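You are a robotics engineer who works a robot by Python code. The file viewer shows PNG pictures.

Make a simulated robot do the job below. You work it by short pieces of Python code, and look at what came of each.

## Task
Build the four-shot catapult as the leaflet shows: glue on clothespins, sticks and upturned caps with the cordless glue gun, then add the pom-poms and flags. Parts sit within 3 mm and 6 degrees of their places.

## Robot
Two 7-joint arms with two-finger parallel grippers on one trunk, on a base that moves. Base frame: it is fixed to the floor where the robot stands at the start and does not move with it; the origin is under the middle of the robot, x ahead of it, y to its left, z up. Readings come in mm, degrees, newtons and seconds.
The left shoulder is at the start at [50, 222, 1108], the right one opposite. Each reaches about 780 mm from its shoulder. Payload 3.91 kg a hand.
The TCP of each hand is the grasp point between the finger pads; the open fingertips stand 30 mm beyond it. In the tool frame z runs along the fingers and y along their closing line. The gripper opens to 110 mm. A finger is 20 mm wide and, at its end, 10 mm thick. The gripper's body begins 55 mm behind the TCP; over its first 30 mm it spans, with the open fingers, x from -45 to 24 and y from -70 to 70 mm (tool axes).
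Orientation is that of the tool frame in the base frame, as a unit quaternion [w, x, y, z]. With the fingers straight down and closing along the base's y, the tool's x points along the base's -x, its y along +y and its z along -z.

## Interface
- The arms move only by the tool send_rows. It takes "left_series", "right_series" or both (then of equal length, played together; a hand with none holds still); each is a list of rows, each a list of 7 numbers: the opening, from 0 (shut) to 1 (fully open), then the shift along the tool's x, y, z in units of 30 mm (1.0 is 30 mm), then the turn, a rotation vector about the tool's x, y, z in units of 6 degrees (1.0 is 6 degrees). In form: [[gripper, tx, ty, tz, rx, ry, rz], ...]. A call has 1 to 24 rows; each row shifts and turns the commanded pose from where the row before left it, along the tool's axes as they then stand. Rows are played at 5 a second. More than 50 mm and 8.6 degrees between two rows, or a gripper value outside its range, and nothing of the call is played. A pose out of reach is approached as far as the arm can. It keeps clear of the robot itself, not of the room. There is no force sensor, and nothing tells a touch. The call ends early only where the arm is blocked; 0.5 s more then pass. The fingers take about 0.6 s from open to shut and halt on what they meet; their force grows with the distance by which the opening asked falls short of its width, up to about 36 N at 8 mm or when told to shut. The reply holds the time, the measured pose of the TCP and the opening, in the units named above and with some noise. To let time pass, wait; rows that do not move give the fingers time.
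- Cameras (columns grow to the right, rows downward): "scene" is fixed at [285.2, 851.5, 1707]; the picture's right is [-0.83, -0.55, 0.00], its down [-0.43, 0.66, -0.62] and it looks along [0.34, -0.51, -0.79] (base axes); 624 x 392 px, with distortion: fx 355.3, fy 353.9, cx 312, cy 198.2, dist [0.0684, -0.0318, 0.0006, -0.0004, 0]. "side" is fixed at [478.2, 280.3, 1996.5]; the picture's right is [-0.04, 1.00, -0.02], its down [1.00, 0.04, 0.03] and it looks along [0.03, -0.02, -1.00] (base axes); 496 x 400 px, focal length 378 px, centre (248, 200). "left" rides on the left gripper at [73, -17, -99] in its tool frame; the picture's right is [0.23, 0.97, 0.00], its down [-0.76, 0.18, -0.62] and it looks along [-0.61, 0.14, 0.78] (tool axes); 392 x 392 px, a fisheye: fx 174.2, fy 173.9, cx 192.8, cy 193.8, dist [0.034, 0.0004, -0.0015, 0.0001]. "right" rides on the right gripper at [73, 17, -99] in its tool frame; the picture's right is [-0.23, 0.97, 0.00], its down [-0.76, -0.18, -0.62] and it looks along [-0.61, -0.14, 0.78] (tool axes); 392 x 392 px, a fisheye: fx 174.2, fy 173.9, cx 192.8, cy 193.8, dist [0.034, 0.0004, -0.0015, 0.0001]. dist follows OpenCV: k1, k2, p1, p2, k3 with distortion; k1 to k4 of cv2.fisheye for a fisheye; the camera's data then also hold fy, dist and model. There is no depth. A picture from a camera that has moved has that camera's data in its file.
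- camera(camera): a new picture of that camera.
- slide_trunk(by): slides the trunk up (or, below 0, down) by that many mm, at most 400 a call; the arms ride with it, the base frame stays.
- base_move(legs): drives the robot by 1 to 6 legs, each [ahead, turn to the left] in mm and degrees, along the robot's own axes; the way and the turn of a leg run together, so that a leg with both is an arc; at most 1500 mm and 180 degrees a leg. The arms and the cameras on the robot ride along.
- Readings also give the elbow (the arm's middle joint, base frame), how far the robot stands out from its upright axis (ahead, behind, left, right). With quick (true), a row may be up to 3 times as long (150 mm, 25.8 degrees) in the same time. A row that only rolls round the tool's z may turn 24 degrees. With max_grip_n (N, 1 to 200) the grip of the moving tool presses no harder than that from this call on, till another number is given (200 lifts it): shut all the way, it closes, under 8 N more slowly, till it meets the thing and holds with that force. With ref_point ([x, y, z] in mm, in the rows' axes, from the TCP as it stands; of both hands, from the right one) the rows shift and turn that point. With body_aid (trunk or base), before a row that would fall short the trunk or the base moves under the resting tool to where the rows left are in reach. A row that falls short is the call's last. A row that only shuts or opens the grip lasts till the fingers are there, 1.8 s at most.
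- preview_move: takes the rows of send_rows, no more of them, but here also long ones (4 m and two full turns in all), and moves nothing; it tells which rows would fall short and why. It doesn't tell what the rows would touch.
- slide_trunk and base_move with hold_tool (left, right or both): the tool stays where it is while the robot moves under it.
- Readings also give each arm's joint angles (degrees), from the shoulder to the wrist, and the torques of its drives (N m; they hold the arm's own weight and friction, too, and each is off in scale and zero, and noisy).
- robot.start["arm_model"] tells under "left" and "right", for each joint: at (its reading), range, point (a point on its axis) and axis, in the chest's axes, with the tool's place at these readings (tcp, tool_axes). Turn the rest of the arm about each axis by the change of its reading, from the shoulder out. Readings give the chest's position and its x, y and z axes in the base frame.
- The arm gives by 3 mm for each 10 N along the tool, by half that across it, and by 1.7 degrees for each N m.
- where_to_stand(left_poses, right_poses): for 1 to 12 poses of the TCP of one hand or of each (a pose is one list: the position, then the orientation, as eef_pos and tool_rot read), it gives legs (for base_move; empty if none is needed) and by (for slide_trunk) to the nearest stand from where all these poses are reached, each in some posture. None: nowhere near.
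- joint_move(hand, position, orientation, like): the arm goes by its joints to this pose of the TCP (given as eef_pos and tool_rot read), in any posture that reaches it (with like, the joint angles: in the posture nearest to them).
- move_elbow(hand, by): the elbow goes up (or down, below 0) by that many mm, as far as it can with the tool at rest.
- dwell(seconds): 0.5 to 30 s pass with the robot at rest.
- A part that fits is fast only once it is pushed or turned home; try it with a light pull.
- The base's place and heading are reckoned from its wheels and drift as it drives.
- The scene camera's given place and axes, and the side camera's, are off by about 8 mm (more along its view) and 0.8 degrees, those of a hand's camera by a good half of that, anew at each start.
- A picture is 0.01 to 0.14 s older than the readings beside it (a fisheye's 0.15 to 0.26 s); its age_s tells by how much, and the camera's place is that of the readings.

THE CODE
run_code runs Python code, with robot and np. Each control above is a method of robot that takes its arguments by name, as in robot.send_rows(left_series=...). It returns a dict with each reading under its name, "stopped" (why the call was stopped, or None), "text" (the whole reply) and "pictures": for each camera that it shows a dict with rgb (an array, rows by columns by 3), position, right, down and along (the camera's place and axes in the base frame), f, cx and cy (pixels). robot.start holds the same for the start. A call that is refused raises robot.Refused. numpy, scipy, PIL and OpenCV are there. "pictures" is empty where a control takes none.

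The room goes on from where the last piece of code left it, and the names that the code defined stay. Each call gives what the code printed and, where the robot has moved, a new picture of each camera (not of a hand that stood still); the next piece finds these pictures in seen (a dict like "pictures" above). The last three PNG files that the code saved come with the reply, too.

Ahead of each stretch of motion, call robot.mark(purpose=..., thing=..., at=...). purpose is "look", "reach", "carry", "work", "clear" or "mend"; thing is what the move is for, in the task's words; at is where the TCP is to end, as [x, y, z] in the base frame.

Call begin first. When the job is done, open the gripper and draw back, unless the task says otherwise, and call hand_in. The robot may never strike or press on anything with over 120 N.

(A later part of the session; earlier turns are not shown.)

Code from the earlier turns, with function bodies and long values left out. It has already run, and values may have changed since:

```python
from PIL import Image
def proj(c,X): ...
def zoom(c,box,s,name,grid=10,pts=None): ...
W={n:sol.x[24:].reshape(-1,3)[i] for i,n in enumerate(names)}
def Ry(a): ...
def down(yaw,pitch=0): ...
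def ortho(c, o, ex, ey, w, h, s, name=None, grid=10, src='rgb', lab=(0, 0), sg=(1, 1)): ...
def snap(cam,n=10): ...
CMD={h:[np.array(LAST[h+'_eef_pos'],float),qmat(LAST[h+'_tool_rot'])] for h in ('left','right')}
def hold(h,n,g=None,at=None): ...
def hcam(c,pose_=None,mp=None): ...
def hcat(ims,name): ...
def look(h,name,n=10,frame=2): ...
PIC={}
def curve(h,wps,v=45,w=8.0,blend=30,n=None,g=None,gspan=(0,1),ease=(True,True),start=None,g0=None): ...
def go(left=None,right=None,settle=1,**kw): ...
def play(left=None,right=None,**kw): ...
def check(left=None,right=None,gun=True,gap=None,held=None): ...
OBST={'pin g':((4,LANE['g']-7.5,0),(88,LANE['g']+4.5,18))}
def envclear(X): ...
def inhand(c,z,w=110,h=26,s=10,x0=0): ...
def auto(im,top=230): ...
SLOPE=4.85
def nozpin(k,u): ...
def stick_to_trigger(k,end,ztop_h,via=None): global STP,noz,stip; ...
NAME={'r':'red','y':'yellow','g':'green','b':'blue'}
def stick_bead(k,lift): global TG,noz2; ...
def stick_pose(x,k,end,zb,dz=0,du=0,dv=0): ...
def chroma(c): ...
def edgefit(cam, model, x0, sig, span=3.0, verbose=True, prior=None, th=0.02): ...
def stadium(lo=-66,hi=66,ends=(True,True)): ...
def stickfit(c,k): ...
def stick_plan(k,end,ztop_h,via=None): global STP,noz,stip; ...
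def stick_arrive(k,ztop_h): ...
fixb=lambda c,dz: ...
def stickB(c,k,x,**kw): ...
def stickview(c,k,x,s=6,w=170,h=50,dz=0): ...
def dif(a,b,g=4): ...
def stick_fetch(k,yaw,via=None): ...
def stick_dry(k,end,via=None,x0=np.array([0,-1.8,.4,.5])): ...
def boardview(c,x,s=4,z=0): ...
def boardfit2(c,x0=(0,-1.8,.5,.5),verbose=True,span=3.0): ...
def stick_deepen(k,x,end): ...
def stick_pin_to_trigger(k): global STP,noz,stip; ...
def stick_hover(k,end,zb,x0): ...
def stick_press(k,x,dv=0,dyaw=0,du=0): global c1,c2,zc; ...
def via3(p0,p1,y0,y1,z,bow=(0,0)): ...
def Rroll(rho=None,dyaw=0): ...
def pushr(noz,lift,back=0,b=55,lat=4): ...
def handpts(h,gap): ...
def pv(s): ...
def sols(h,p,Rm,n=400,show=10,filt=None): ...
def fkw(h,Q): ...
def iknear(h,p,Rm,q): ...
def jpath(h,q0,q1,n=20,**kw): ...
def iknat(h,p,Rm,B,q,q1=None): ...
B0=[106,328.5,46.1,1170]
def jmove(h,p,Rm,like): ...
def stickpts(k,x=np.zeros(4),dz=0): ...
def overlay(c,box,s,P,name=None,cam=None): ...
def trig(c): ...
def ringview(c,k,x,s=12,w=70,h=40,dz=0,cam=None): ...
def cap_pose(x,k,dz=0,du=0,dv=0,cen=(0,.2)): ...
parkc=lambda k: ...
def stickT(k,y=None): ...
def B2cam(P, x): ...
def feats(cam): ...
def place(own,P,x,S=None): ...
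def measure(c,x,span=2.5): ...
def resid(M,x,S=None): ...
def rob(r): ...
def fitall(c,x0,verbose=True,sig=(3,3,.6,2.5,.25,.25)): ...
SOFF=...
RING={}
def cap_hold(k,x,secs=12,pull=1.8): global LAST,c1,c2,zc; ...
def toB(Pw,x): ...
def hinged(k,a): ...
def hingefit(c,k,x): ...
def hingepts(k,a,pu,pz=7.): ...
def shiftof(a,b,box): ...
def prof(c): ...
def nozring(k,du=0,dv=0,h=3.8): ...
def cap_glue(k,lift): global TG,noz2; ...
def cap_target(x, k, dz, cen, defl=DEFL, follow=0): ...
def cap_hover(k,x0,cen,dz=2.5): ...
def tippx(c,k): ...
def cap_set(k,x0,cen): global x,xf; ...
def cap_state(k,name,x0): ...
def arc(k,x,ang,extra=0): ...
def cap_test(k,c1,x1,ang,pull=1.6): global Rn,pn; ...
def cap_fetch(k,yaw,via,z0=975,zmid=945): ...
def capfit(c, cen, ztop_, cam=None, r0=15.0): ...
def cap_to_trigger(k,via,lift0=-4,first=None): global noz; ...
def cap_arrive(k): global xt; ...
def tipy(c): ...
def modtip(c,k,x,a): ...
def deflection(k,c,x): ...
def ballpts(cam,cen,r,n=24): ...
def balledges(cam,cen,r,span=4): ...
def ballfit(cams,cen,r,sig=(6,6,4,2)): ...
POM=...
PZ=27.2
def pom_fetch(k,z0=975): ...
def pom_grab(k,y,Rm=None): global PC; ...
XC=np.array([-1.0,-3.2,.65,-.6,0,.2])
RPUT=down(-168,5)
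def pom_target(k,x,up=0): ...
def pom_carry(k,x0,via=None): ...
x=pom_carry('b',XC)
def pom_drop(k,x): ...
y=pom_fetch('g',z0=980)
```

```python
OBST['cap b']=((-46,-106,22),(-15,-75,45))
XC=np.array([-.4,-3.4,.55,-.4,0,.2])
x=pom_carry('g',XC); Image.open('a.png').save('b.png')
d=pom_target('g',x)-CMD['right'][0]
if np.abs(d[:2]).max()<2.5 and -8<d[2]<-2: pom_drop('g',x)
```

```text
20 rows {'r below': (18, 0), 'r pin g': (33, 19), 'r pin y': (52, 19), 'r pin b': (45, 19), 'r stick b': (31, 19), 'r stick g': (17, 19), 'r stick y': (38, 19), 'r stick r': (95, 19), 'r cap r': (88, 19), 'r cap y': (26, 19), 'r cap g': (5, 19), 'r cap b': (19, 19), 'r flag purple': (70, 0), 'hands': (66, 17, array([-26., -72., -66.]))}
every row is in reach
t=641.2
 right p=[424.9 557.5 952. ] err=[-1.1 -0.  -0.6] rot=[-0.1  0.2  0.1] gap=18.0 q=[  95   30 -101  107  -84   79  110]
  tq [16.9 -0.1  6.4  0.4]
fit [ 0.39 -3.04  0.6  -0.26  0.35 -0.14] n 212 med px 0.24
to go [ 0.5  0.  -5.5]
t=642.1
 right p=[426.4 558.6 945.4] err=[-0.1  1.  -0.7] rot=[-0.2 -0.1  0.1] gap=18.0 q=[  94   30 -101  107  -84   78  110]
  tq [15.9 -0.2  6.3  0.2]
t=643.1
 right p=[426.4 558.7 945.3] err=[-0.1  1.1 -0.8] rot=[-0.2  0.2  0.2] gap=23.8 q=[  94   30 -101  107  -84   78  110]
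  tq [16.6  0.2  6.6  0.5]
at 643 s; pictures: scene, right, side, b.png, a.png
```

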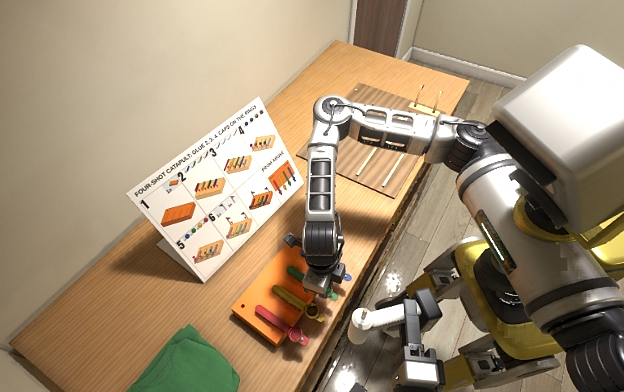

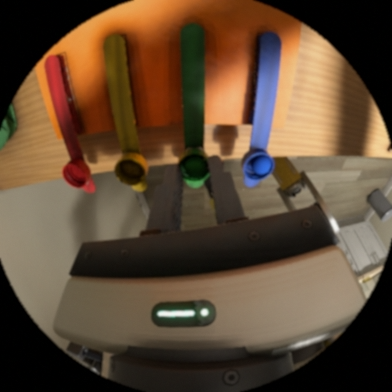

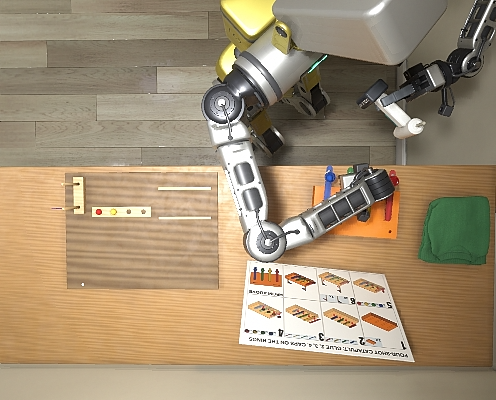

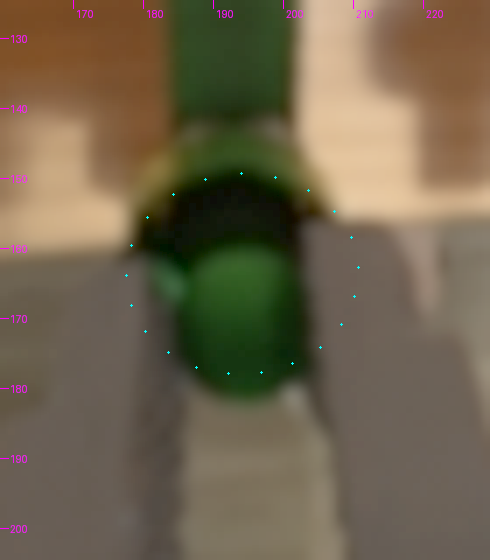

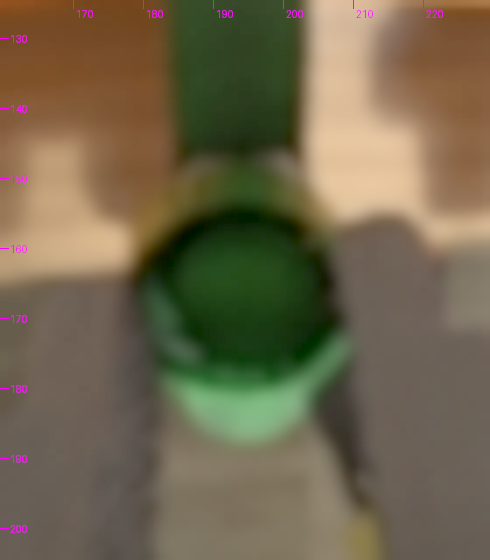

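```python
OBST['cap g']=((-46,-46,22),(-15,-15,45))
y=pom_fetch('y',z0=980)
if np.linalg.norm(y[:2]-POM['y'][:2])<3: pom_grab('y',y)
```

```text
20 rows {'r below': (32, 19), 'r pin g': (35, 0), 'r pin y': (52, 0), 'r pin b': (44, 0), 'r stick b': (31, 0), 'r stick g': (20, 0), 'r stick y': (37, 0), 'r stick r': (93, 0), 'r cap r': (85, 0), 'r cap y': (24, 0), 'r cap g': (2, 0), 'r cap b': (17, 0), 'r flag pink': (76, 19), 'r flag purple': (26, 19), 'hands': (67, 1, array([-26., -72., -61.]))}
every row is in reach
t=647.7
 right p=[ 568.9 -139.8  907.9] err=[-1.1 -1.  -0.8] rot=[ 0.2  0.  -0.1] gap=34.0 q=[  99  139 -102   86  -98   89  -18]
  tq [-7.7 -1.5  5.9  1.4]
seen [ 567.3 -139.6  857.6    8.7]
t=649.2
 right p=[ 569.5 -138.6  883.2] err=[-0.6  0.4 -1.4] rot=[0.2 0.  0.1] gap=27.4 q=[ 102  139 -107   84 -100   86  -18]
  tq [-7.7 -3.1  6.3  1.7]
t=650.2
 right p=[ 569.5 -138.8  883.4] err=[-0.6  0.2 -1.2] rot=[ 0.1  0.  -0. ] gap=18.0 q=[ 102  139 -107   84 -100   86  -18]
  tq [-8.1 -3.4  6.2  2.1]
in hand [-0.8 -0.3 27.4  8.7]
at 650 s; pictures: scene, right, side, a.png
```

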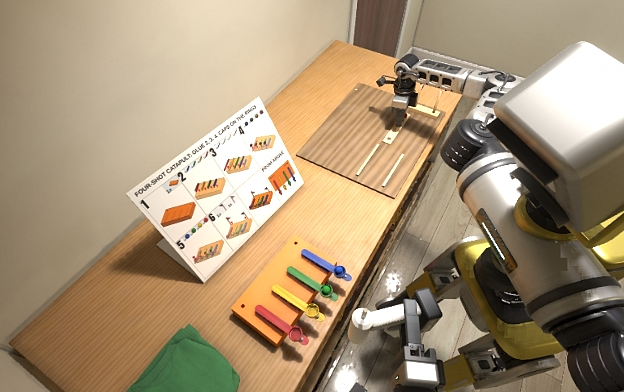

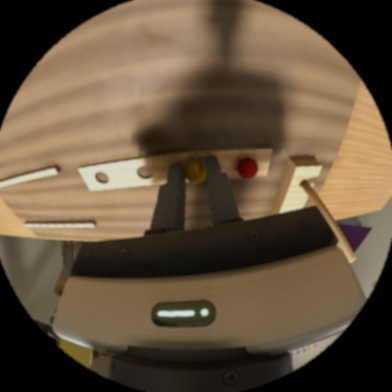

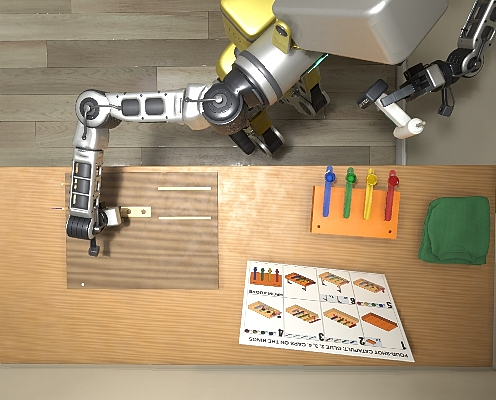

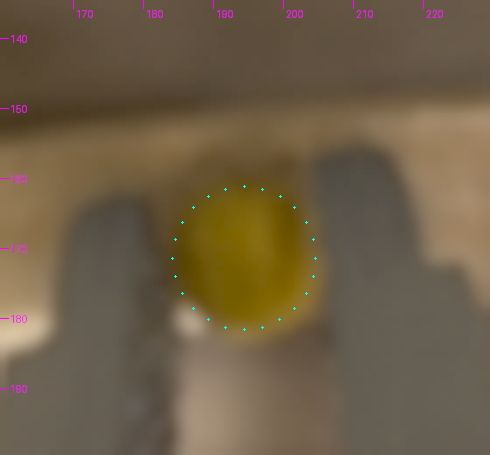

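```python
XC=np.array([-.2,-3.3,.6,-.2,.1,-.1])
x=pom_carry('y',XC); Image.open('a.png').save('b.png')
d=pom_target('y',x)-CMD['right'][0]
if np.abs(d[:2]).max()<2.5 and -8<d[2]<-2: pom_drop('y',x)
```

```text
22 rows {'r below': (18, 0), 'r pin g': (46, 21), 'r pin r': (53, 21), 'r pin y': (35, 21), 'r pin b': (56, 15), 'r stick b': (48, 15), 'r stick g': (31, 21), 'r stick y': (18, 21), 'r stick r': (39, 21), 'r cap r': (29, 21), 'r cap y': (5, 21), 'r cap g': (18, 21), 'r cap b': (35, 16), 'r flag pink': (77, 0), 'r flag purple': (24, 0), 'hands': (53, 20, array([-47., -26., -71.]))}
every row is in reach
t=655.1
 right p=[424.  617.6 953.2] err=[-2.3  0.9 -0.6] rot=[-0.2 -0.1  0.1] gap=17.9 q=[ 91  20 -97  92 -84  82 106]
  tq [17.8  0.4  6.8  0.7]
fit [ 0.7  -3.36  0.69  0.67  0.29 -0.41] n 270 med px 0.28
to go [ 0.6 -0.3 -4.4]
t=655.8
 right p=[426.3 615.8 949. ] err=[-0.6 -0.5  0.7] rot=[-0.2 -0.1  0.1] gap=17.9 q=[ 90  20 -97  92 -85  82 105]
  tq [18.1  1.   6.4  0.8]
t=656.8
 right p=[426.4 615.9 948.9] err=[-0.5 -0.4  0.6] rot=[-0.2 -0.1  0.1] gap=24.1 q=[ 90  20 -97  92 -85  82 105]
  tq [18.  -0.3  6.6  0.5]
at 657 s; pictures: scene, right, side, b.png, a.png
```

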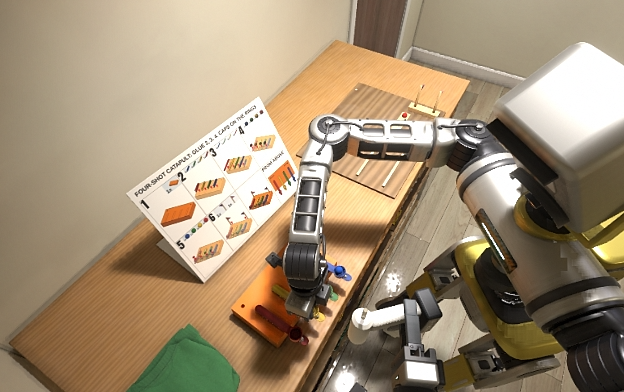

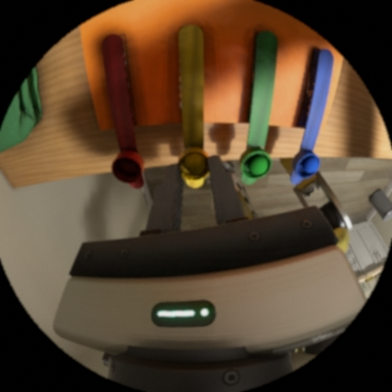

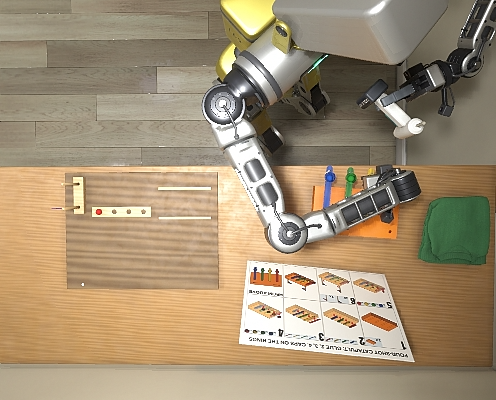

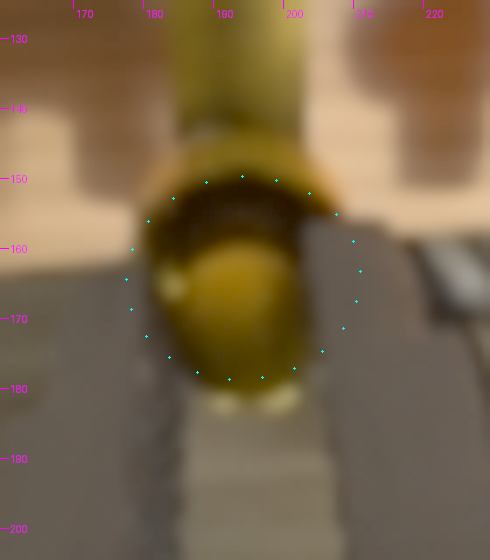

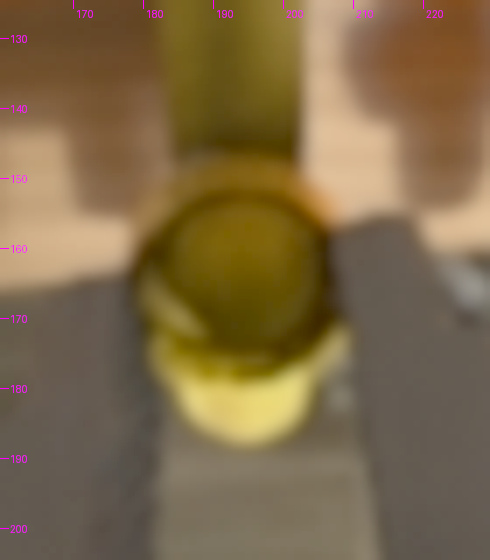

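```python
OBST['cap y']=((-46,13,22),(-15,44,46))
P=np.vstack([np.linspace(W['hole_pk'],W['top_pk'],6),np.linspace(W['hole_pu'],W['top_pu'],6)])
hcat([overlay(PIC[n],(262,130,392,290),4.2,P) for n in ('Pb','P2g')],'a.png')
hcat([overlay(PIC[n],(262,130,392,290),4.2,P) for n in ('Py','P2y')],'b.png')
for yaw,pitch in ((-90,0),(-90,10),(-100,10),(-90,14),(-270,-8)):
    Rm=down(yaw,pitch); pk=POM['r']-PZ*Rm[:,2]; print(yaw,pitch,iknat('right',pk+[0,0,40],Rm,B0,[99,139,-102,86,-98,89,-60]),end=' '); check(None,[(pk,Rm,.25)])
```

```text
-90 0 (array([  99,  140,  -98,   78,  -96,   87, -106]), 0.0) 1 rows {'r below': (9, 0), 'r flag pink': (31, 0), 'r flag purple': (5, 0)}
-90 10 (array([  99,  143,  -99,   87, -107,   85,  -98]), 0.0) 1 rows {'r below': (8, 0), 'r flag pink': (45, 0), 'r flag purple': (21, 0)}
-100 10 (array([  99,  141,  -99,   86, -107,   87,  -88]), 0.0) 1 rows {'r below': (8, 0), 'r flag pink': (54, 0), 'r flag purple': (22, 0)}
-90 14 (array([  99,  143, -100,   91, -111,   85,  -94]), 0.0) 1 rows {'r below': (7, 0), 'r flag pink': (51, 0), 'r flag purple': (28, 0)}
-270 -8 (array([  99,  142,  -98,   86, -105,   85,   81]), 0.0) 1 rows {'r below': (8, 0), 'r flag pink': (42, 0), 'r flag purple': (25, 0)}
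at 657 s; pictures: a.png, b.png
```

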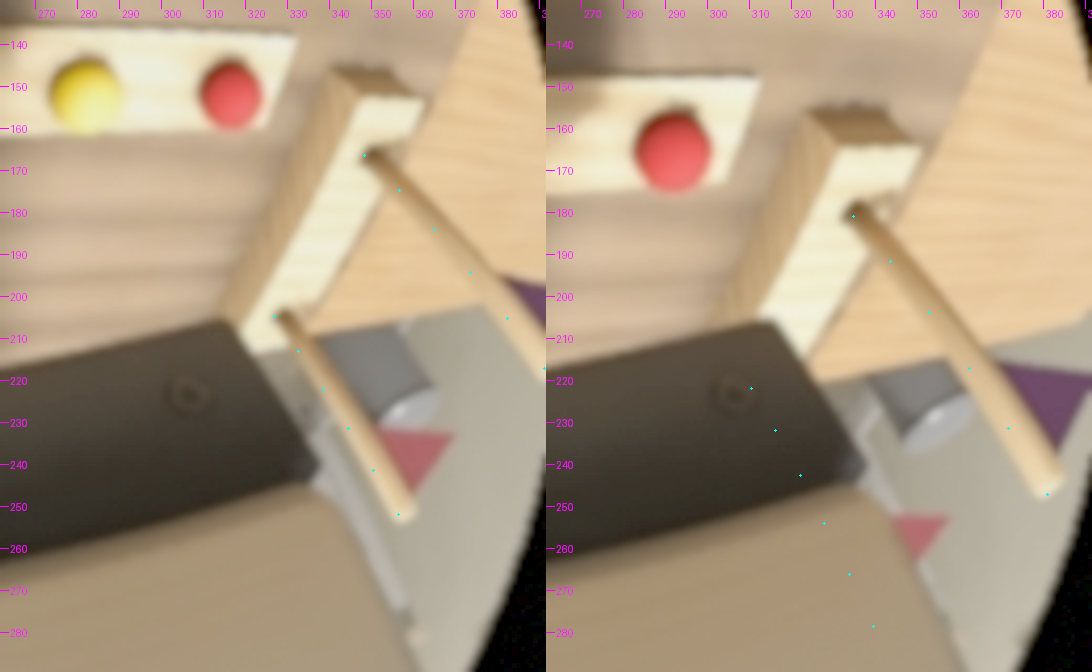

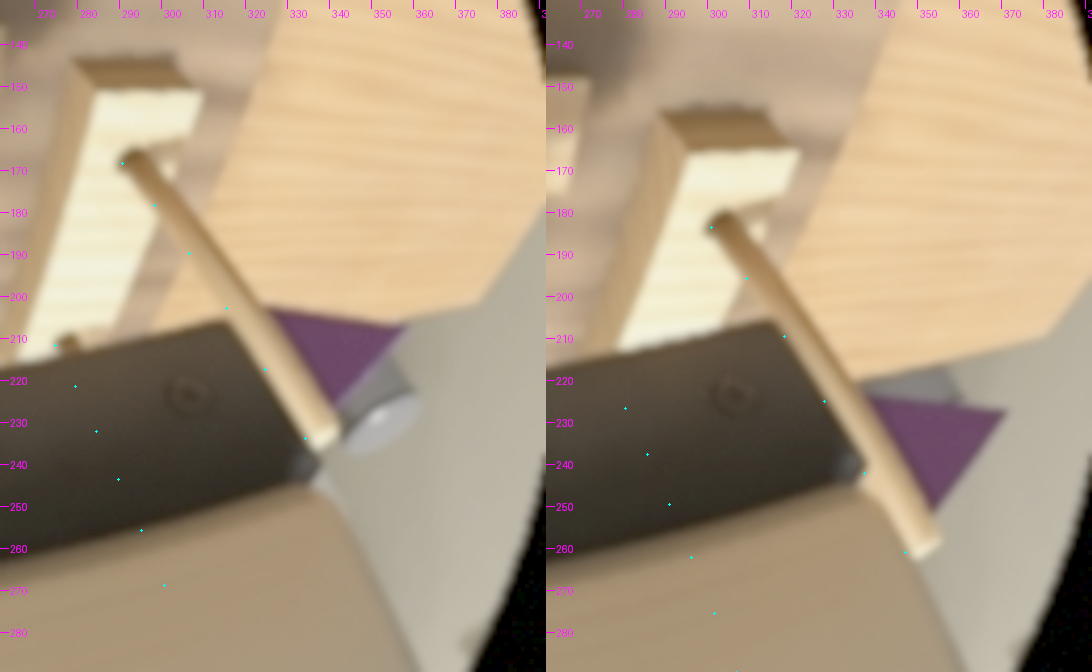

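```python
RPOM=down(-100,10); PZ=27.6
y=pom_fetch('r',z0=980)
if np.linalg.norm(y[:2]-POM['r'][:2])<3: pom_grab('r',y)
```

```text
22 rows {'r below': (32, 21), 'r pin g': (46, 0), 'r pin r': (54, 0), 'r pin y': (38, 0), 'r pin b': (50, 4), 'r stick b': (42, 4), 'r stick g': (32, 0), 'r stick y': (22, 0), 'r stick r': (39, 0), 'r cap r': (28, 0), 'r cap y': (3, 0), 'r cap g': (16, 0), 'r cap b': (33, 4), 'r flag pink': (58, 21), 'r flag purple': (30, 21), 'hands': (54, 1, array([-47., -26., -60.]))}
every row is in reach
t=661.7
 right p=[ 571.5 -179.1  908.1] err=[ 0.2  0.7 -0.7] rot=[ 0.1 -0.1 -0. ] gap=33.6 q=[  96  140 -103   85 -104   81  -87]
  tq [-9.  -0.6  6.2  1.3]
seen [ 569.6 -185.3  857.6    8.9]
t=663.2
 right p=[ 568.8 -179.9  884.1] err=[-1.6  0.6 -0.7] rot=[ 0.1 -0.1  0.1] gap=26.2 q=[  98  140 -107   84 -105   78  -86]
  tq [-8.4 -1.4  6.6  1.3]
t=664.2
 right p=[ 568.8 -179.7  884.2] err=[-1.6  0.8 -0.6] rot=[0.1 0.  0.1] gap=17.8 q=[  97  140 -107   84 -105   78  -86]
  tq [-9.1 -2.1  6.4  1.1]
in hand [-0.2 -0.2 27.7  8.9]
at 664 s; pictures: scene, right, side, a.png
```

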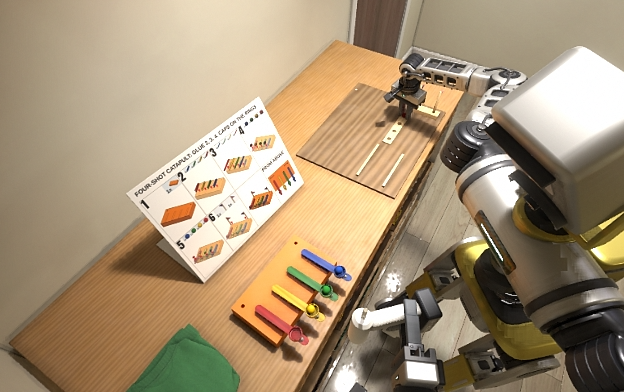

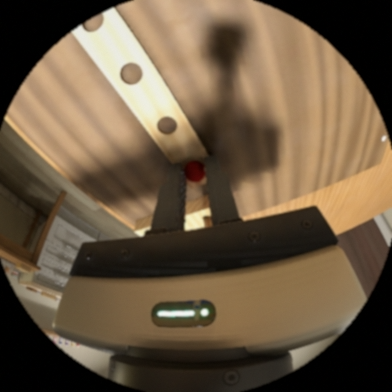

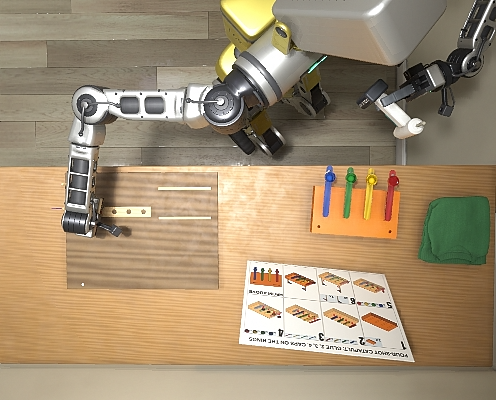

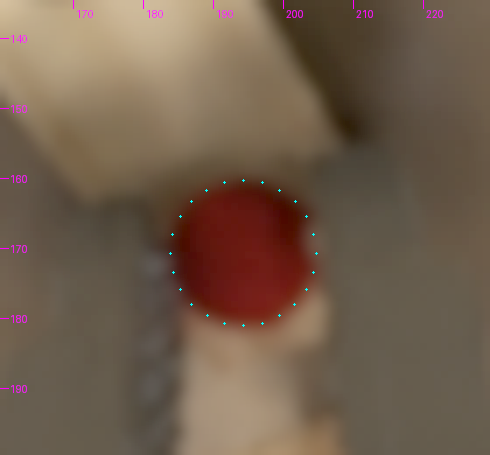

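```python
XC=np.array([.5,-3.4,.7,.6,.2,-.35])
x=pom_carry('r',XC); Image.open('a.png').save('b.png')
d=pom_target('r',x)-CMD['right'][0]
if np.abs(d[:2]).max()<2.5 and -8<d[2]<-2: RING['r'][2]+=.6; pom_drop('r',x)
```

```text
25 rows {'r below': (18, 0), 'r pin g': (57, 18), 'r pin r': (34, 24), 'r pin y': (46, 24), 'r pin b': (55, 17), 'r stick b': (47, 17), 'r stick g': (48, 18), 'r stick y': (31, 24), 'r stick r': (17, 24), 'r cap r': (5, 24), 'r cap y': (20, 24), 'r cap g': (33, 19), 'r cap b': (41, 18), 'r flag pink': (54, 0), 'r flag purple': (23, 0), 'hands': (59, 22, array([-47.,   9., -66.]))}
every row is in reach
t=670.3
 right p=[424.6 677.1 953.3] err=[-1.5 -0.6  0.5] rot=[ 0.1 -0.1  0.2] gap=17.8 q=[ 90   9 -96  74 -83  83  98]
  tq [19.5  1.4  6.5  0.4]
fit [ 0.79 -3.87  0.8   1.11  0.03 -0.52] n 261 med px 0.21
to go [ 0.  -0.5 -5. ]
t=671.0
 right p=[424.3 677.8 945.1] err=[-1.8  0.5 -2.3] rot=[ 0.1 -0.1  0.2] gap=17.8 q=[ 90   9 -97  74 -84  83  98]
  tq [19.3 -0.2  6.1 -0.1]
t=672.0
 right p=[424.4 677.8 946.9] err=[-1.7  0.5 -0.5] rot=[ 0.1 -0.1  0.2] gap=23.9 q=[ 90   9 -97  74 -84  83  98]
  tq [19.4 -0.   6.3  0.6]
at 672 s; pictures: scene, right, side, b.png, a.png
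```

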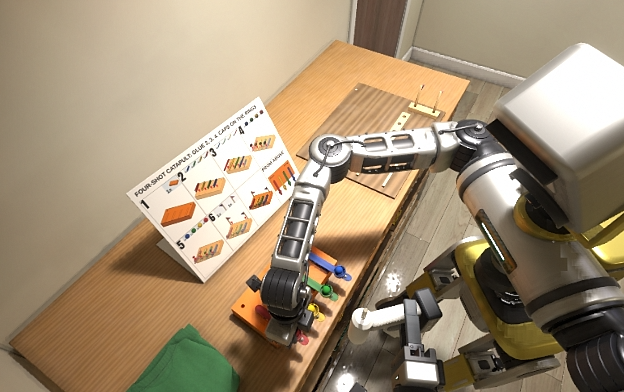

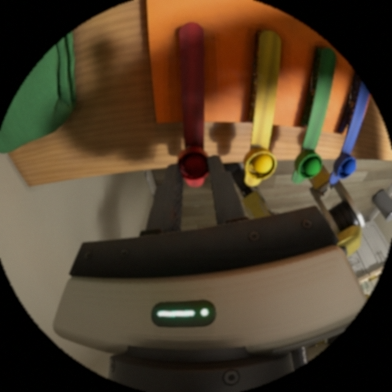

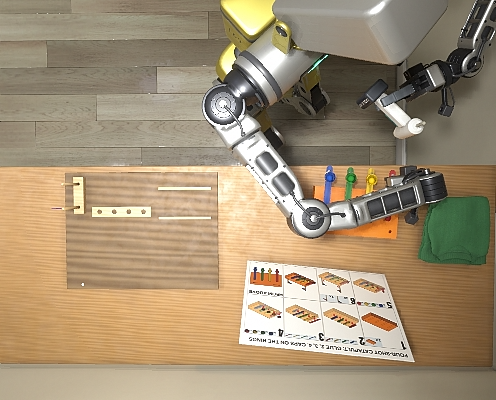

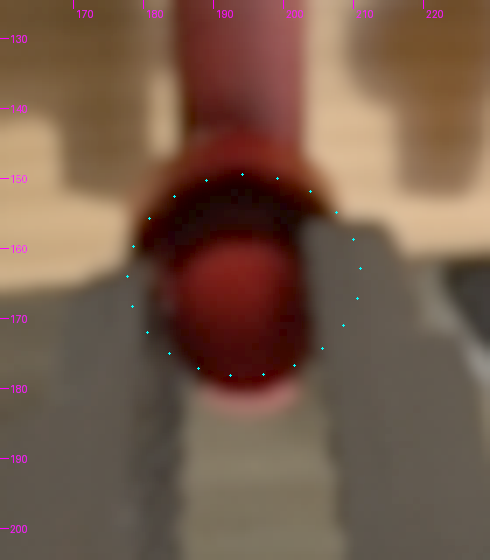

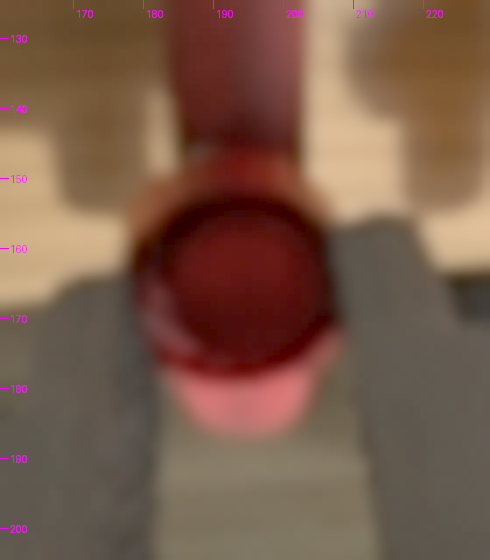

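```python
OBST['cap r']=((-46,75,22),(-15,106,45))
cs=snap('side',32); ce=snap('scene',32); PIC['fl_side'],PIC['fl_scene']=cs,ce
im=zoom(cs,(238,255,345,325),9,None,grid=0).rotate(180); im.save('a.png')
hcat([zoom(cs,(45,168,100,222),9,None),zoom(ce,(400,78,450,125),10,None)],'b.png')
print([ (n,k_['cam']) for n,k_ in PIC.items() if 'cmd' in k_][:14])
```

```text
[('R4', 'right'), ('L11', 'left'), ('R5', 'right'), ('R6', 'right'), ('R7', 'right'), ('L12', 'left'), ('R8', 'right'), ('L13', 'left'), ('R9', 'right'), ('L14', 'left'), ('R10', 'right'), ('Rg_pick', 'right'), ('Rg_hov', 'right'), ('Rg_2', 'right')]
at 672 s; pictures: a.png, b.png
```

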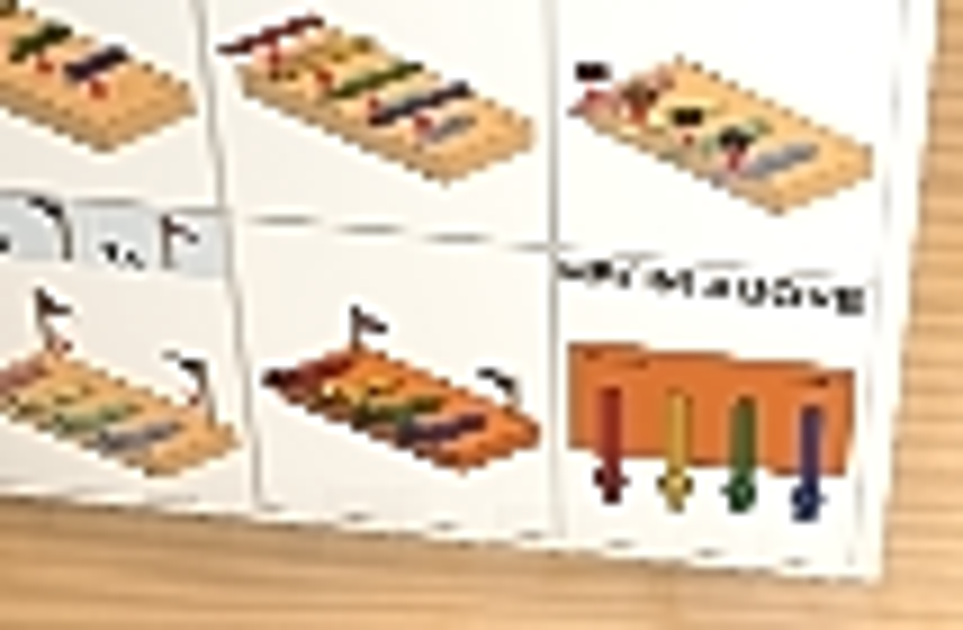

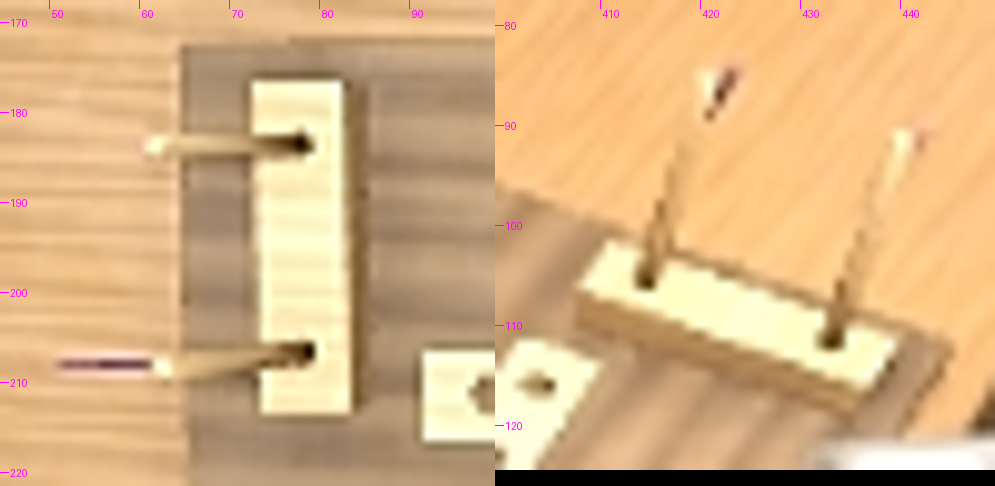

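```python
import inspect
cs=snap('scene',10); cd=snap('side',10)
PIC['s206']=cs; PIC['d206']=cd
Image.fromarray(cs['rgb']).resize((1248,784),Image.BICUBIC).save('a.png')
Image.fromarray(cd['rgb']).resize((992,800),Image.BICUBIC).save('b.png')
print([k for k in PIC.keys()])
```

```text
['R4', 'L11', 'R5', 'R6', 'R7', 'L12', 'R8', 'L13', 'R9', 'L14', 'R10', 'Rg_pick', 'Rg_hov', 'Rg_2', 'Rg_hov2', 'Rg_hov3', 'Rg_down', 'Rg_down2', 'Rg_down3', 'Rg_pull', 'Rg_dot', 'Rg_down4', 'Rg_down5', 'Rg_pull2', 'R11', 'L15', 'R12', 'L16', 'Rg_hov4', 'Rg_down6', 'Rg_down7', 'Rg_pull3', 'Rg_down8', 'Rg_rel', 'Rg_rel2', 'Rg_t0', 'Rg_t1', 'R13', 'R14', 'L17', 'Rg_hov5', 'tmp', 'Rg_pull4', 'Pr', 'PLr', 'Br', 'Hr', 'pressed', 'pulled', 'Py', 'PLy', 'By', 'Hy', 'pulled2', 'Pb', 'PLb', 'Bb', 'Hb', 'Sb', 'Sb2', 'S3b', 'SLb', 'tl', 'rel_b', 'Sg', 'Sg2', 'Sg3', 'S3g', 'SLg', 'S4g', 'SL4g', 'Hg0', 'Hg1', 'Hg2', 'S5g', 'SL5g', 'Hg', 'Hg_', 'Hg3', 'g_pressed', 'g_pulled', 'rel_g', 'b_t0', 'b_t1', 'Sy', 'Sy3', 'Hy0', 'Dy', 'S3y', 'SLy', 'y_pressed', 'y_pulled', 'rel_y', 'Sr', 'Sr3', 'Hr0', 'Dr', 'S3r', 'SLr', 'r_pressed', 'r_pulled', 'rel_r', 'Cr', 'Cr2', 'Cr3', 'rings_scene', 'rings_side', 'Tr0', 'TLr0', 'Tr1', 'TLr1', 'Gr', 'HCr', 'HCr2', 'Cr_p0', 'Cr_p', 'Cr_n', 'Cr_u', 'Cr_u2', 'Tr2', 'TLr2', 'Cr_p2', 'Cr_rel', 'Cy', 'Cy3', 'Ty', 'TLy', 'Gy', 'HCy', 'Cy_p', 'Cy_u', 'Cy_rel', 'Cg', 'Cg3', 'Tg', 'TLg', 'Gg', 'HCg', 'Cg_p', 'Cg_u', 'Cg_rel', 'Cb', 'Cb3', 'Tb', 'TLb', 'Gb', 'HCb', 'Cb_p', 'Cb_u', 'Cb_rel', 'P2b', 'PHb', 'PDb', 'Pg', 'P2g', 'PHg', 'PDg', 'P2y', 'PHy', 'PDy', 'P2r', 'PHr', 'PDr', 'fl_side', 'fl_scene', 's206', 'd206']
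at 672 s; pictures: a.png, b.png
```

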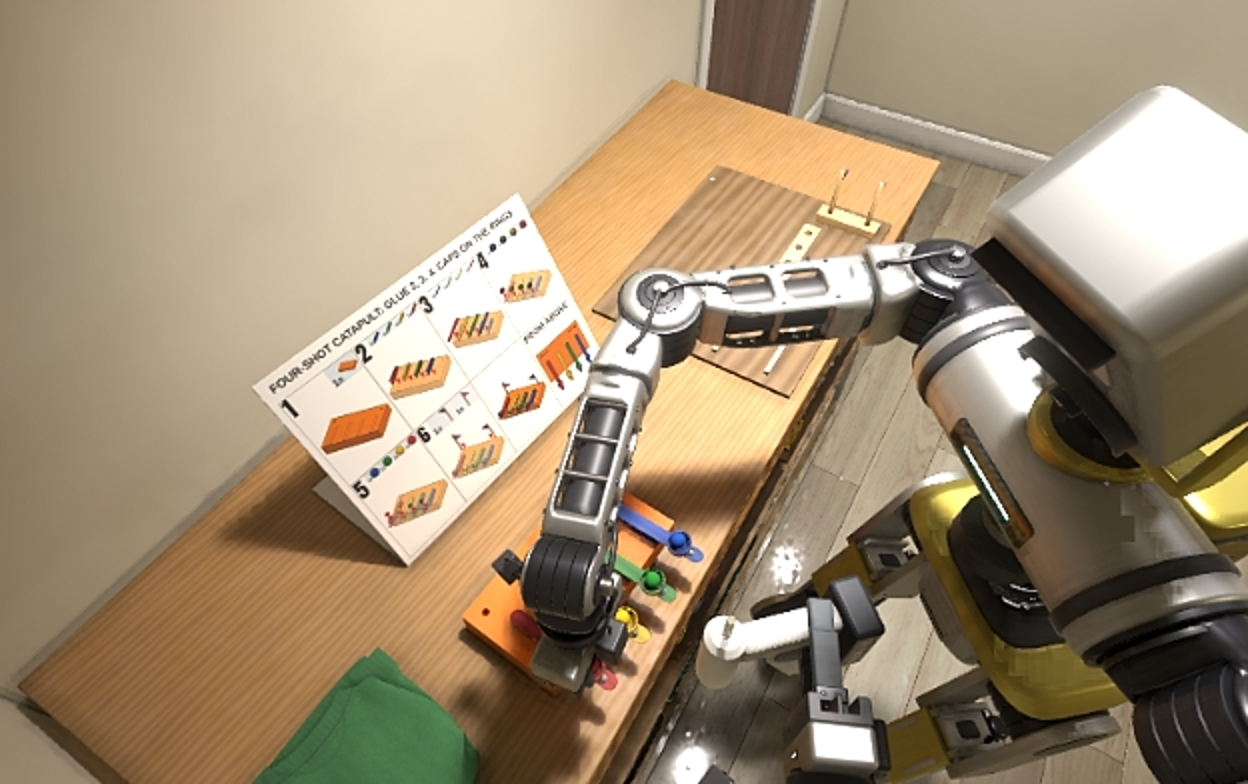

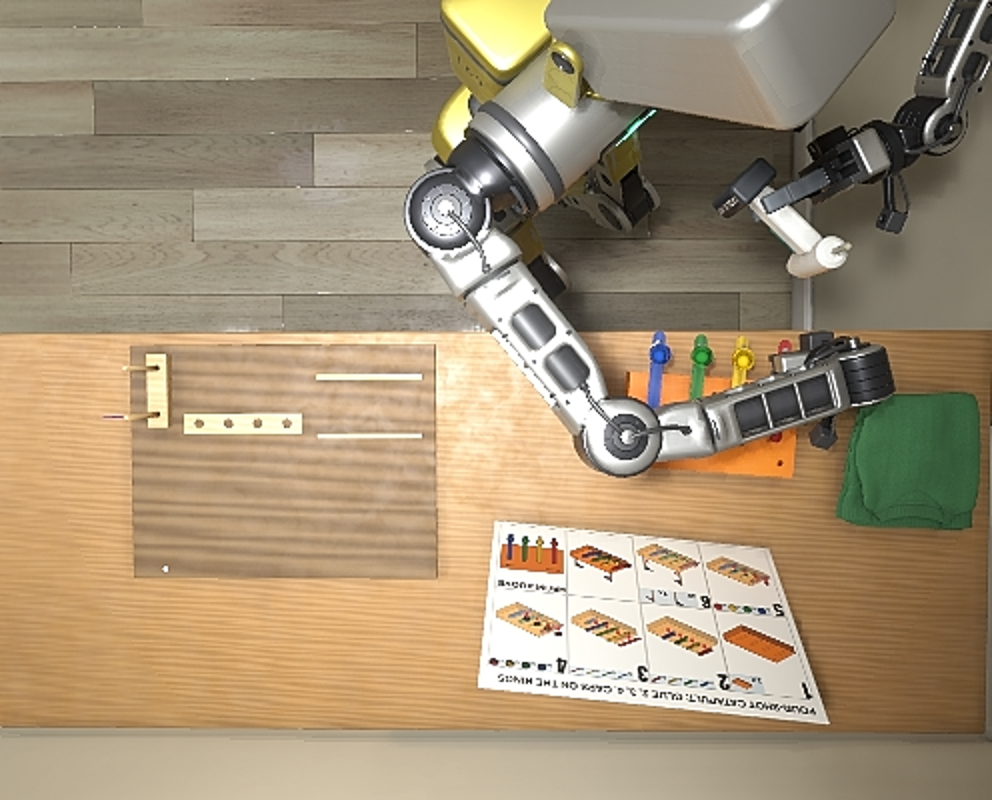

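```python
ims=[]
for n in ['P2b','Pg','P2g','P2y','P2r']:
    c=hcam(PIC[n]); pts=proj(c,np.array([W['hole_pk'],W['top_pk'],W['hole_pu'],W['top_pu']]))
    print(n,c['cmd'][0].round(),pts.round().tolist(), c['position'].round())
    lo=np.clip(pts.min(0)-30,0,391).astype(int); hi=np.clip(pts.max(0)+30,1,392).astype(int)
    if (hi-lo).min()>10:
        s=480/(hi-lo).max()
        ims.append(zoom(c,(lo[0],lo[1],hi[0],hi[1]),s,None,pts=pts))
hcat(ims[:3]).save('a.png')
hcat(ims[3:]).save('b.png')
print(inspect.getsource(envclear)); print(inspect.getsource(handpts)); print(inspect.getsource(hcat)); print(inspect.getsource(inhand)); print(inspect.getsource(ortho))
```

```text
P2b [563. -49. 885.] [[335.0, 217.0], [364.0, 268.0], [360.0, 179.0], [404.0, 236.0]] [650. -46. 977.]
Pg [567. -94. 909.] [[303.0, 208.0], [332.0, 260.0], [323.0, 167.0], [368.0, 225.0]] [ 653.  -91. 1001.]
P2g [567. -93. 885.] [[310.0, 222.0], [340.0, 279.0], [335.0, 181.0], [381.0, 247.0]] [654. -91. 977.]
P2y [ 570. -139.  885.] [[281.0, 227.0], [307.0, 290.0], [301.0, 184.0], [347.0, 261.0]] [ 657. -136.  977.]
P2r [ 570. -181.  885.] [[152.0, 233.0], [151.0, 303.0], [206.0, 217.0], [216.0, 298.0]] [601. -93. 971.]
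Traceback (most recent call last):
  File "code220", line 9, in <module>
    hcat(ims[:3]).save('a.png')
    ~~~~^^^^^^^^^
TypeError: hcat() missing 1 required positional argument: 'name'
at 672 s; pictures: none, as the robot has not moved
```

```python
hcat(ims[:3],'a.png'); hcat(ims[3:],'b.png')
```

```text
at 672 s; pictures: a.png, b.png
```

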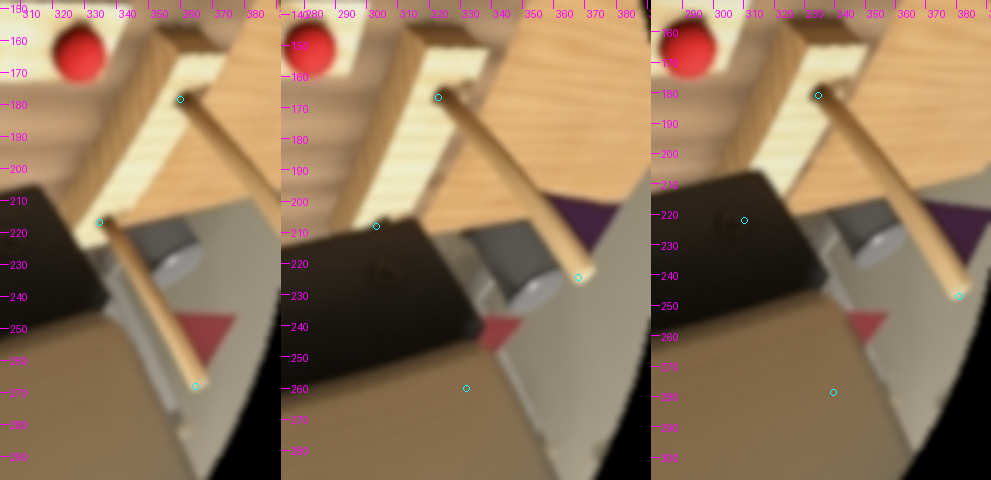

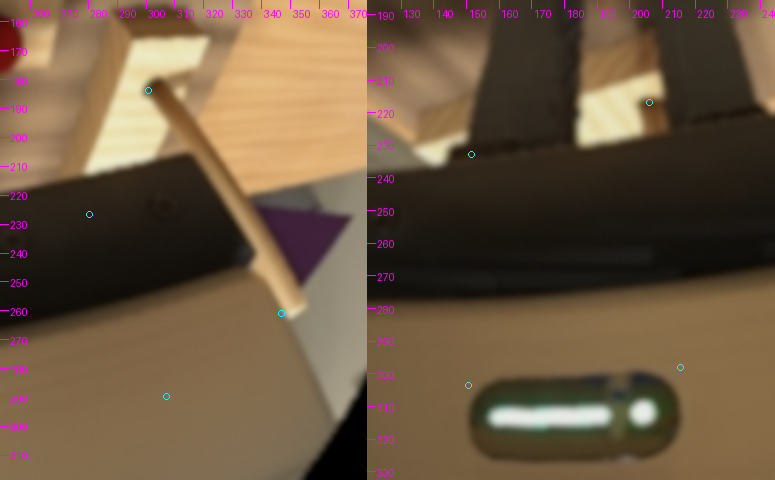

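```python
p0=CMD['right'][0].copy()
hovpk=np.array([490.5,-249,995.])
wps=[(p0+[3,-3,42],down(-166,4)),((520,520,1000),down(-145,2)),((600,250,1000),down(-120)),((590,-40,1005),down(-98,-1)),((505,-215,1008),down(-88,-3)),(hovpk,down(-88,-3))]
s=curve('right',wps,v=[25,48,48,48,46,25],blend=70,g=30/110,gspan=(.2,.6))
check(right=s); print(pv(s)['text'][:900])
for p,Rm in wps[2:]+[((490.5,-249,942),down(-88,-3))]:
    print(np.round(p),iknat('right',np.array(p,float),Rm,B0,[90,120,-90,90,-90,90,-60]))
print(robot.start['arm_model']['right'].keys() if isinstance(robot.start['arm_model']['right'],dict) else None)
print([j['range'] for j in robot.start['arm_model']['right']['joints']] if 'joints' in robot.start['arm_model']['right'] else robot.start['arm_model']['right'])
```

```text
25 rows {'r below': (84, 2), 'r pin g': (70, 3), 'r pin r': (39, 0), 'r pin y': (47, 0), 'r pin b': (71, 5), 'r stick b': (63, 5), 'r stick g': (60, 3), 'r stick y': (32, 0), 'r stick r': (24, 0), 'r cap r': (6, 0), 'r cap y': (17, 0), 'r cap g': (52, 3), 'r cap b': (75, 5), 'r flag pink': (11, 24), 'r flag purple': (32, 22), 'hands': (60, 0, array([-47.,   9., -71.]))}
every row is in reach
[ 600  250 1000] (array([ 90, 100, -86, 126, -87,  94,  12]), 0.0)
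[ 590  -40 1005] (array([ 90, 139, -85, 106, -88,  94, -69]), 0.0)
[ 505 -215 1008] (array([  90,  149,  -85,   77,  -88,   97, -117]), 0.0)
[ 490. -249.  995.] (array([  90,  148,  -87,   69,  -89,   95, -125]), 0.0)
[ 490. -249.  942.] (array([  90,  147,  -98,   68,  -85,   84, -126]), 0.0)
dict_keys(['at', 'range', 'point', 'axis', 'slides', 'tcp', 'tool_axes'])
{'at': [127.29, 25.76, -89.16, 86.55, -56.32, 107.85, -113.41], 'range': [[-66.0, 170.0], [-23.0, 147.0], [-147.0, 147.0], [2.0, 144.0], [-164.0, 164.0], [-115.0, 115.0], [-172.0, 172.0]], 'point': [[50.0, -157.8, 0.0], [50.0, -222.2, 0.0], [114.0, -261.0, 48.7], [270.0, -333.6, 167.9], [318.8, -262.9, 206.7], [393.1, -92.0, 266.9], [393.2, -91.9, 211.9]], 'axis': [[0.0, -1.0, 0.0], [0.6058, 0.0, -0.7956], [0.7165, -0.4346, 0.5456], [-0.6108, -0.0132, 0.7917], [0.3793, 0.8728, 0.3072], [-0.9171, 0.3987, -0.0004], [0.0006, 0.0005, -1.0]], 'slides': [False, False, False, False, False, False, False], 'tcp': [393.3, -91.9, 76.9], 'tool_axes': [[-1.0, 0.0016, -0.0006], [0.0016, 1.0, 0.0005], [0.0006, 0.0005, -1.0]]}
at 672 s; pictures: scene, side
```

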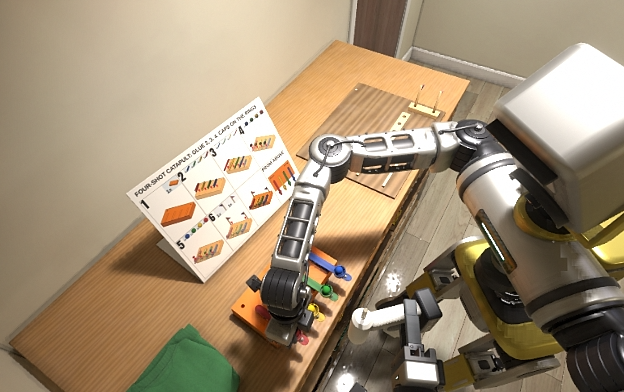

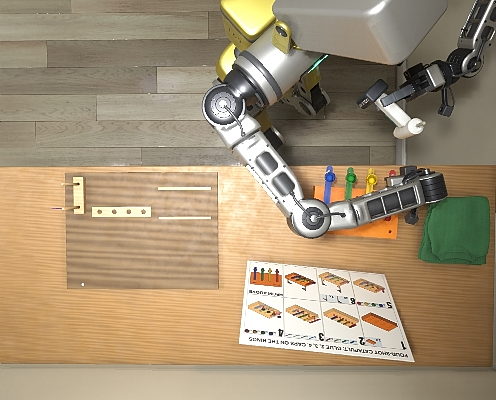

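```python
wps=[(p0+[3,-3,42],down(-166,4)),((520,520,1000),down(-145,2)),((615,250,1000),down(-120)),((630,-30,1005),down(-100,-1)),((560,-215,1010),down(-90,-3)),(hovpk,down(-88,-3))]
s=curve('right',wps,v=[25,48,48,48,46,28],blend=80,g=30/110,gspan=(.2,.6))
check(right=s); t=pv(s)['text']; print(t[:300])
q=[90,120,-90,90,-90,90,-60]; o=[]
for p,Rm,g in s[10:]:
    q,e=iknat('right',p,Rm,B0,q); o.append(q[1])
print(o)
assert t.startswith('every row')
robot.mark(purpose='reach',thing='pink flag',at=[490,-249,942])
go(right=s,settle=2)
c=look('right','Fpk'); c=hcam(c)
pts=proj(c,np.array([W['hole_pk'],W['top_pk'],W['hole_pu'],W['top_pu']])); print(pts.round(1))
zoom(c,(90,110,300,320),4.5,'a.png',pts=pts)
```

```text
26 rows {'r below': (84, 2), 'r pin g': (70, 3), 'r pin r': (39, 0), 'r pin y': (47, 0), 'r pin b': (71, 5), 'r stick b': (63, 5), 'r stick g': (60, 3), 'r stick y': (33, 0), 'r stick r': (24, 0), 'r cap r': (6, 0), 'r cap y': (17, 0), 'r cap g': (52, 3), 'r cap b': (76, 5), 'r flag pink': (11, 25), 'r flag purple': (16, 23), 'hands': (60, 0, array([-47.,   9., -71.]))}
every row is in reach
[np.int64(89), np.int64(98), np.int64(106), np.int64(113), np.int64(120), np.int64(125), np.int64(129), np.int64(132), np.int64(135), np.int64(137), np.int64(139), np.int64(139), np.int64(141), np.int64(143), np.int64(146), np.int64(148)]
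t=678.9
 right p=[ 490.1 -249.   995.2] err=[-0.4  0.   0.2] rot=[ 0.  -0.1  0.2] gap=29.1 q=[ 100  147  -79   69 -102  104 -126]
  tq [-12.6  -1.5   5.7   2.8]
[[192.3 134.8]
 [194.  164.3]
 [243.4 124. ]
 [265.6 148.9]]
at 679 s; pictures: scene, right, side, a.png
```

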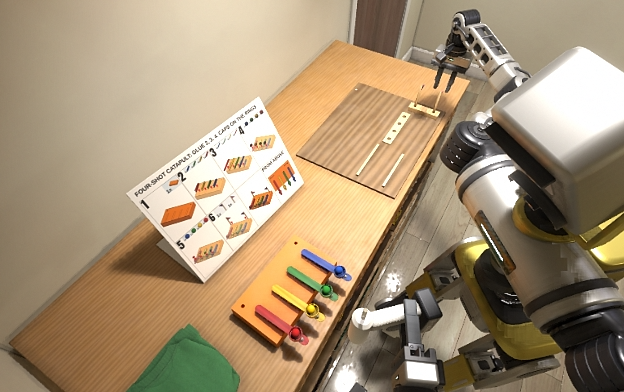

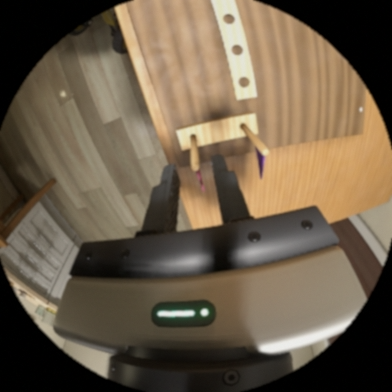

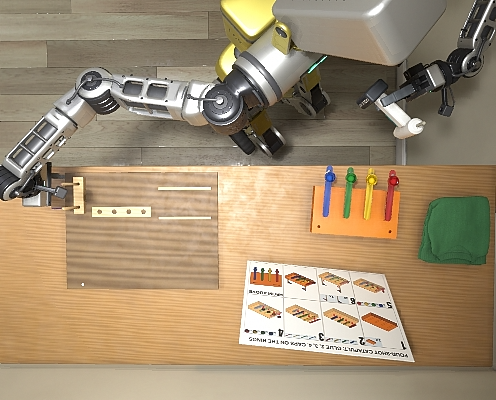

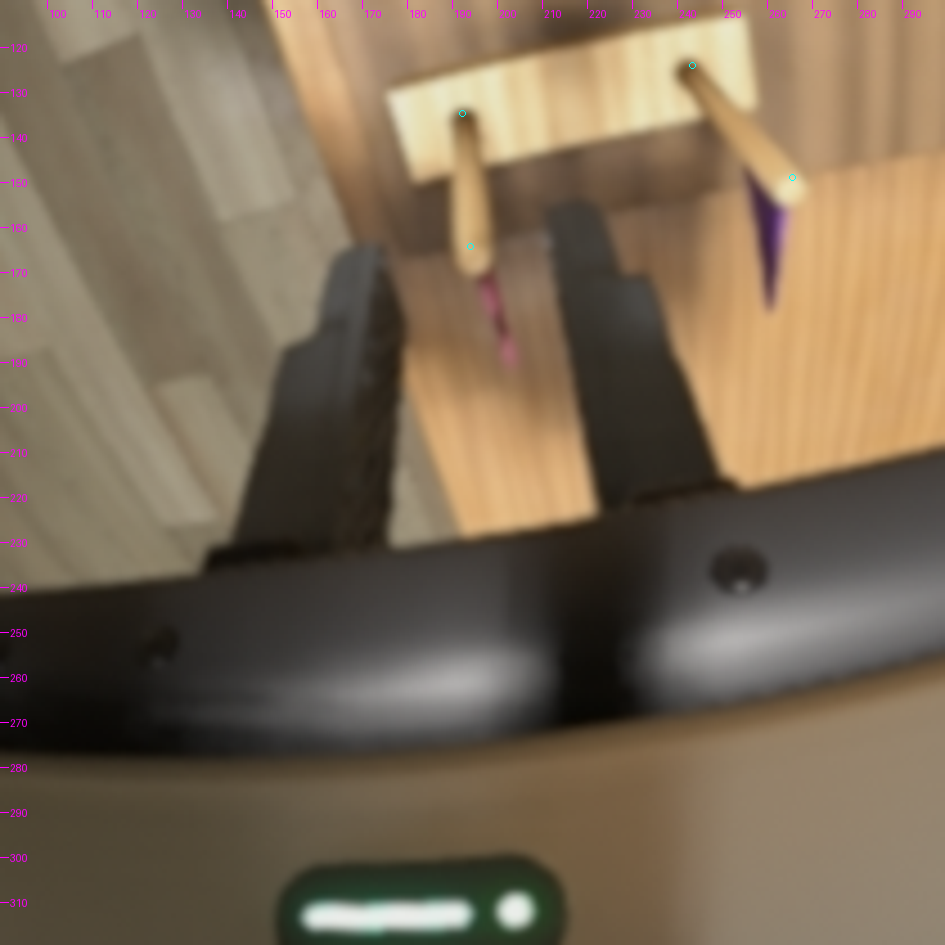

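```python
PIC['s208']=snap('scene',20); PIC['d208']=snap('side',20)
c=hcam(PIC['Fpk'])
hcat([zoom(c,(175,120,220,200),11,None,grid=5),zoom(c,(230,112,275,192),11,None,grid=5)],'a.png')
c=hcam(PIC['P2b']); a=zoom(c,(320,200,390,285),10,None,grid=5)
c=hcam(PIC['Pb']); pts=proj(c,np.array([W['hole_pk'],W['top_pk'],W['hole_pu'],W['top_pu']])); print(PIC['Pb']['cmd'][0],pts.round())
lo=(pts.min(0)-20).astype(int); b=zoom(c,(lo[0],lo[1],lo[0]+100,lo[1]+110),8,None,grid=5)
hcat([a,b],'b.png')
```

```text
[564.08104402 -48.70887084 908.65099555] [[327. 205.]
 [356. 252.]
 [348. 166.]
 [391. 217.]]
at 679 s; pictures: a.png, b.png
```

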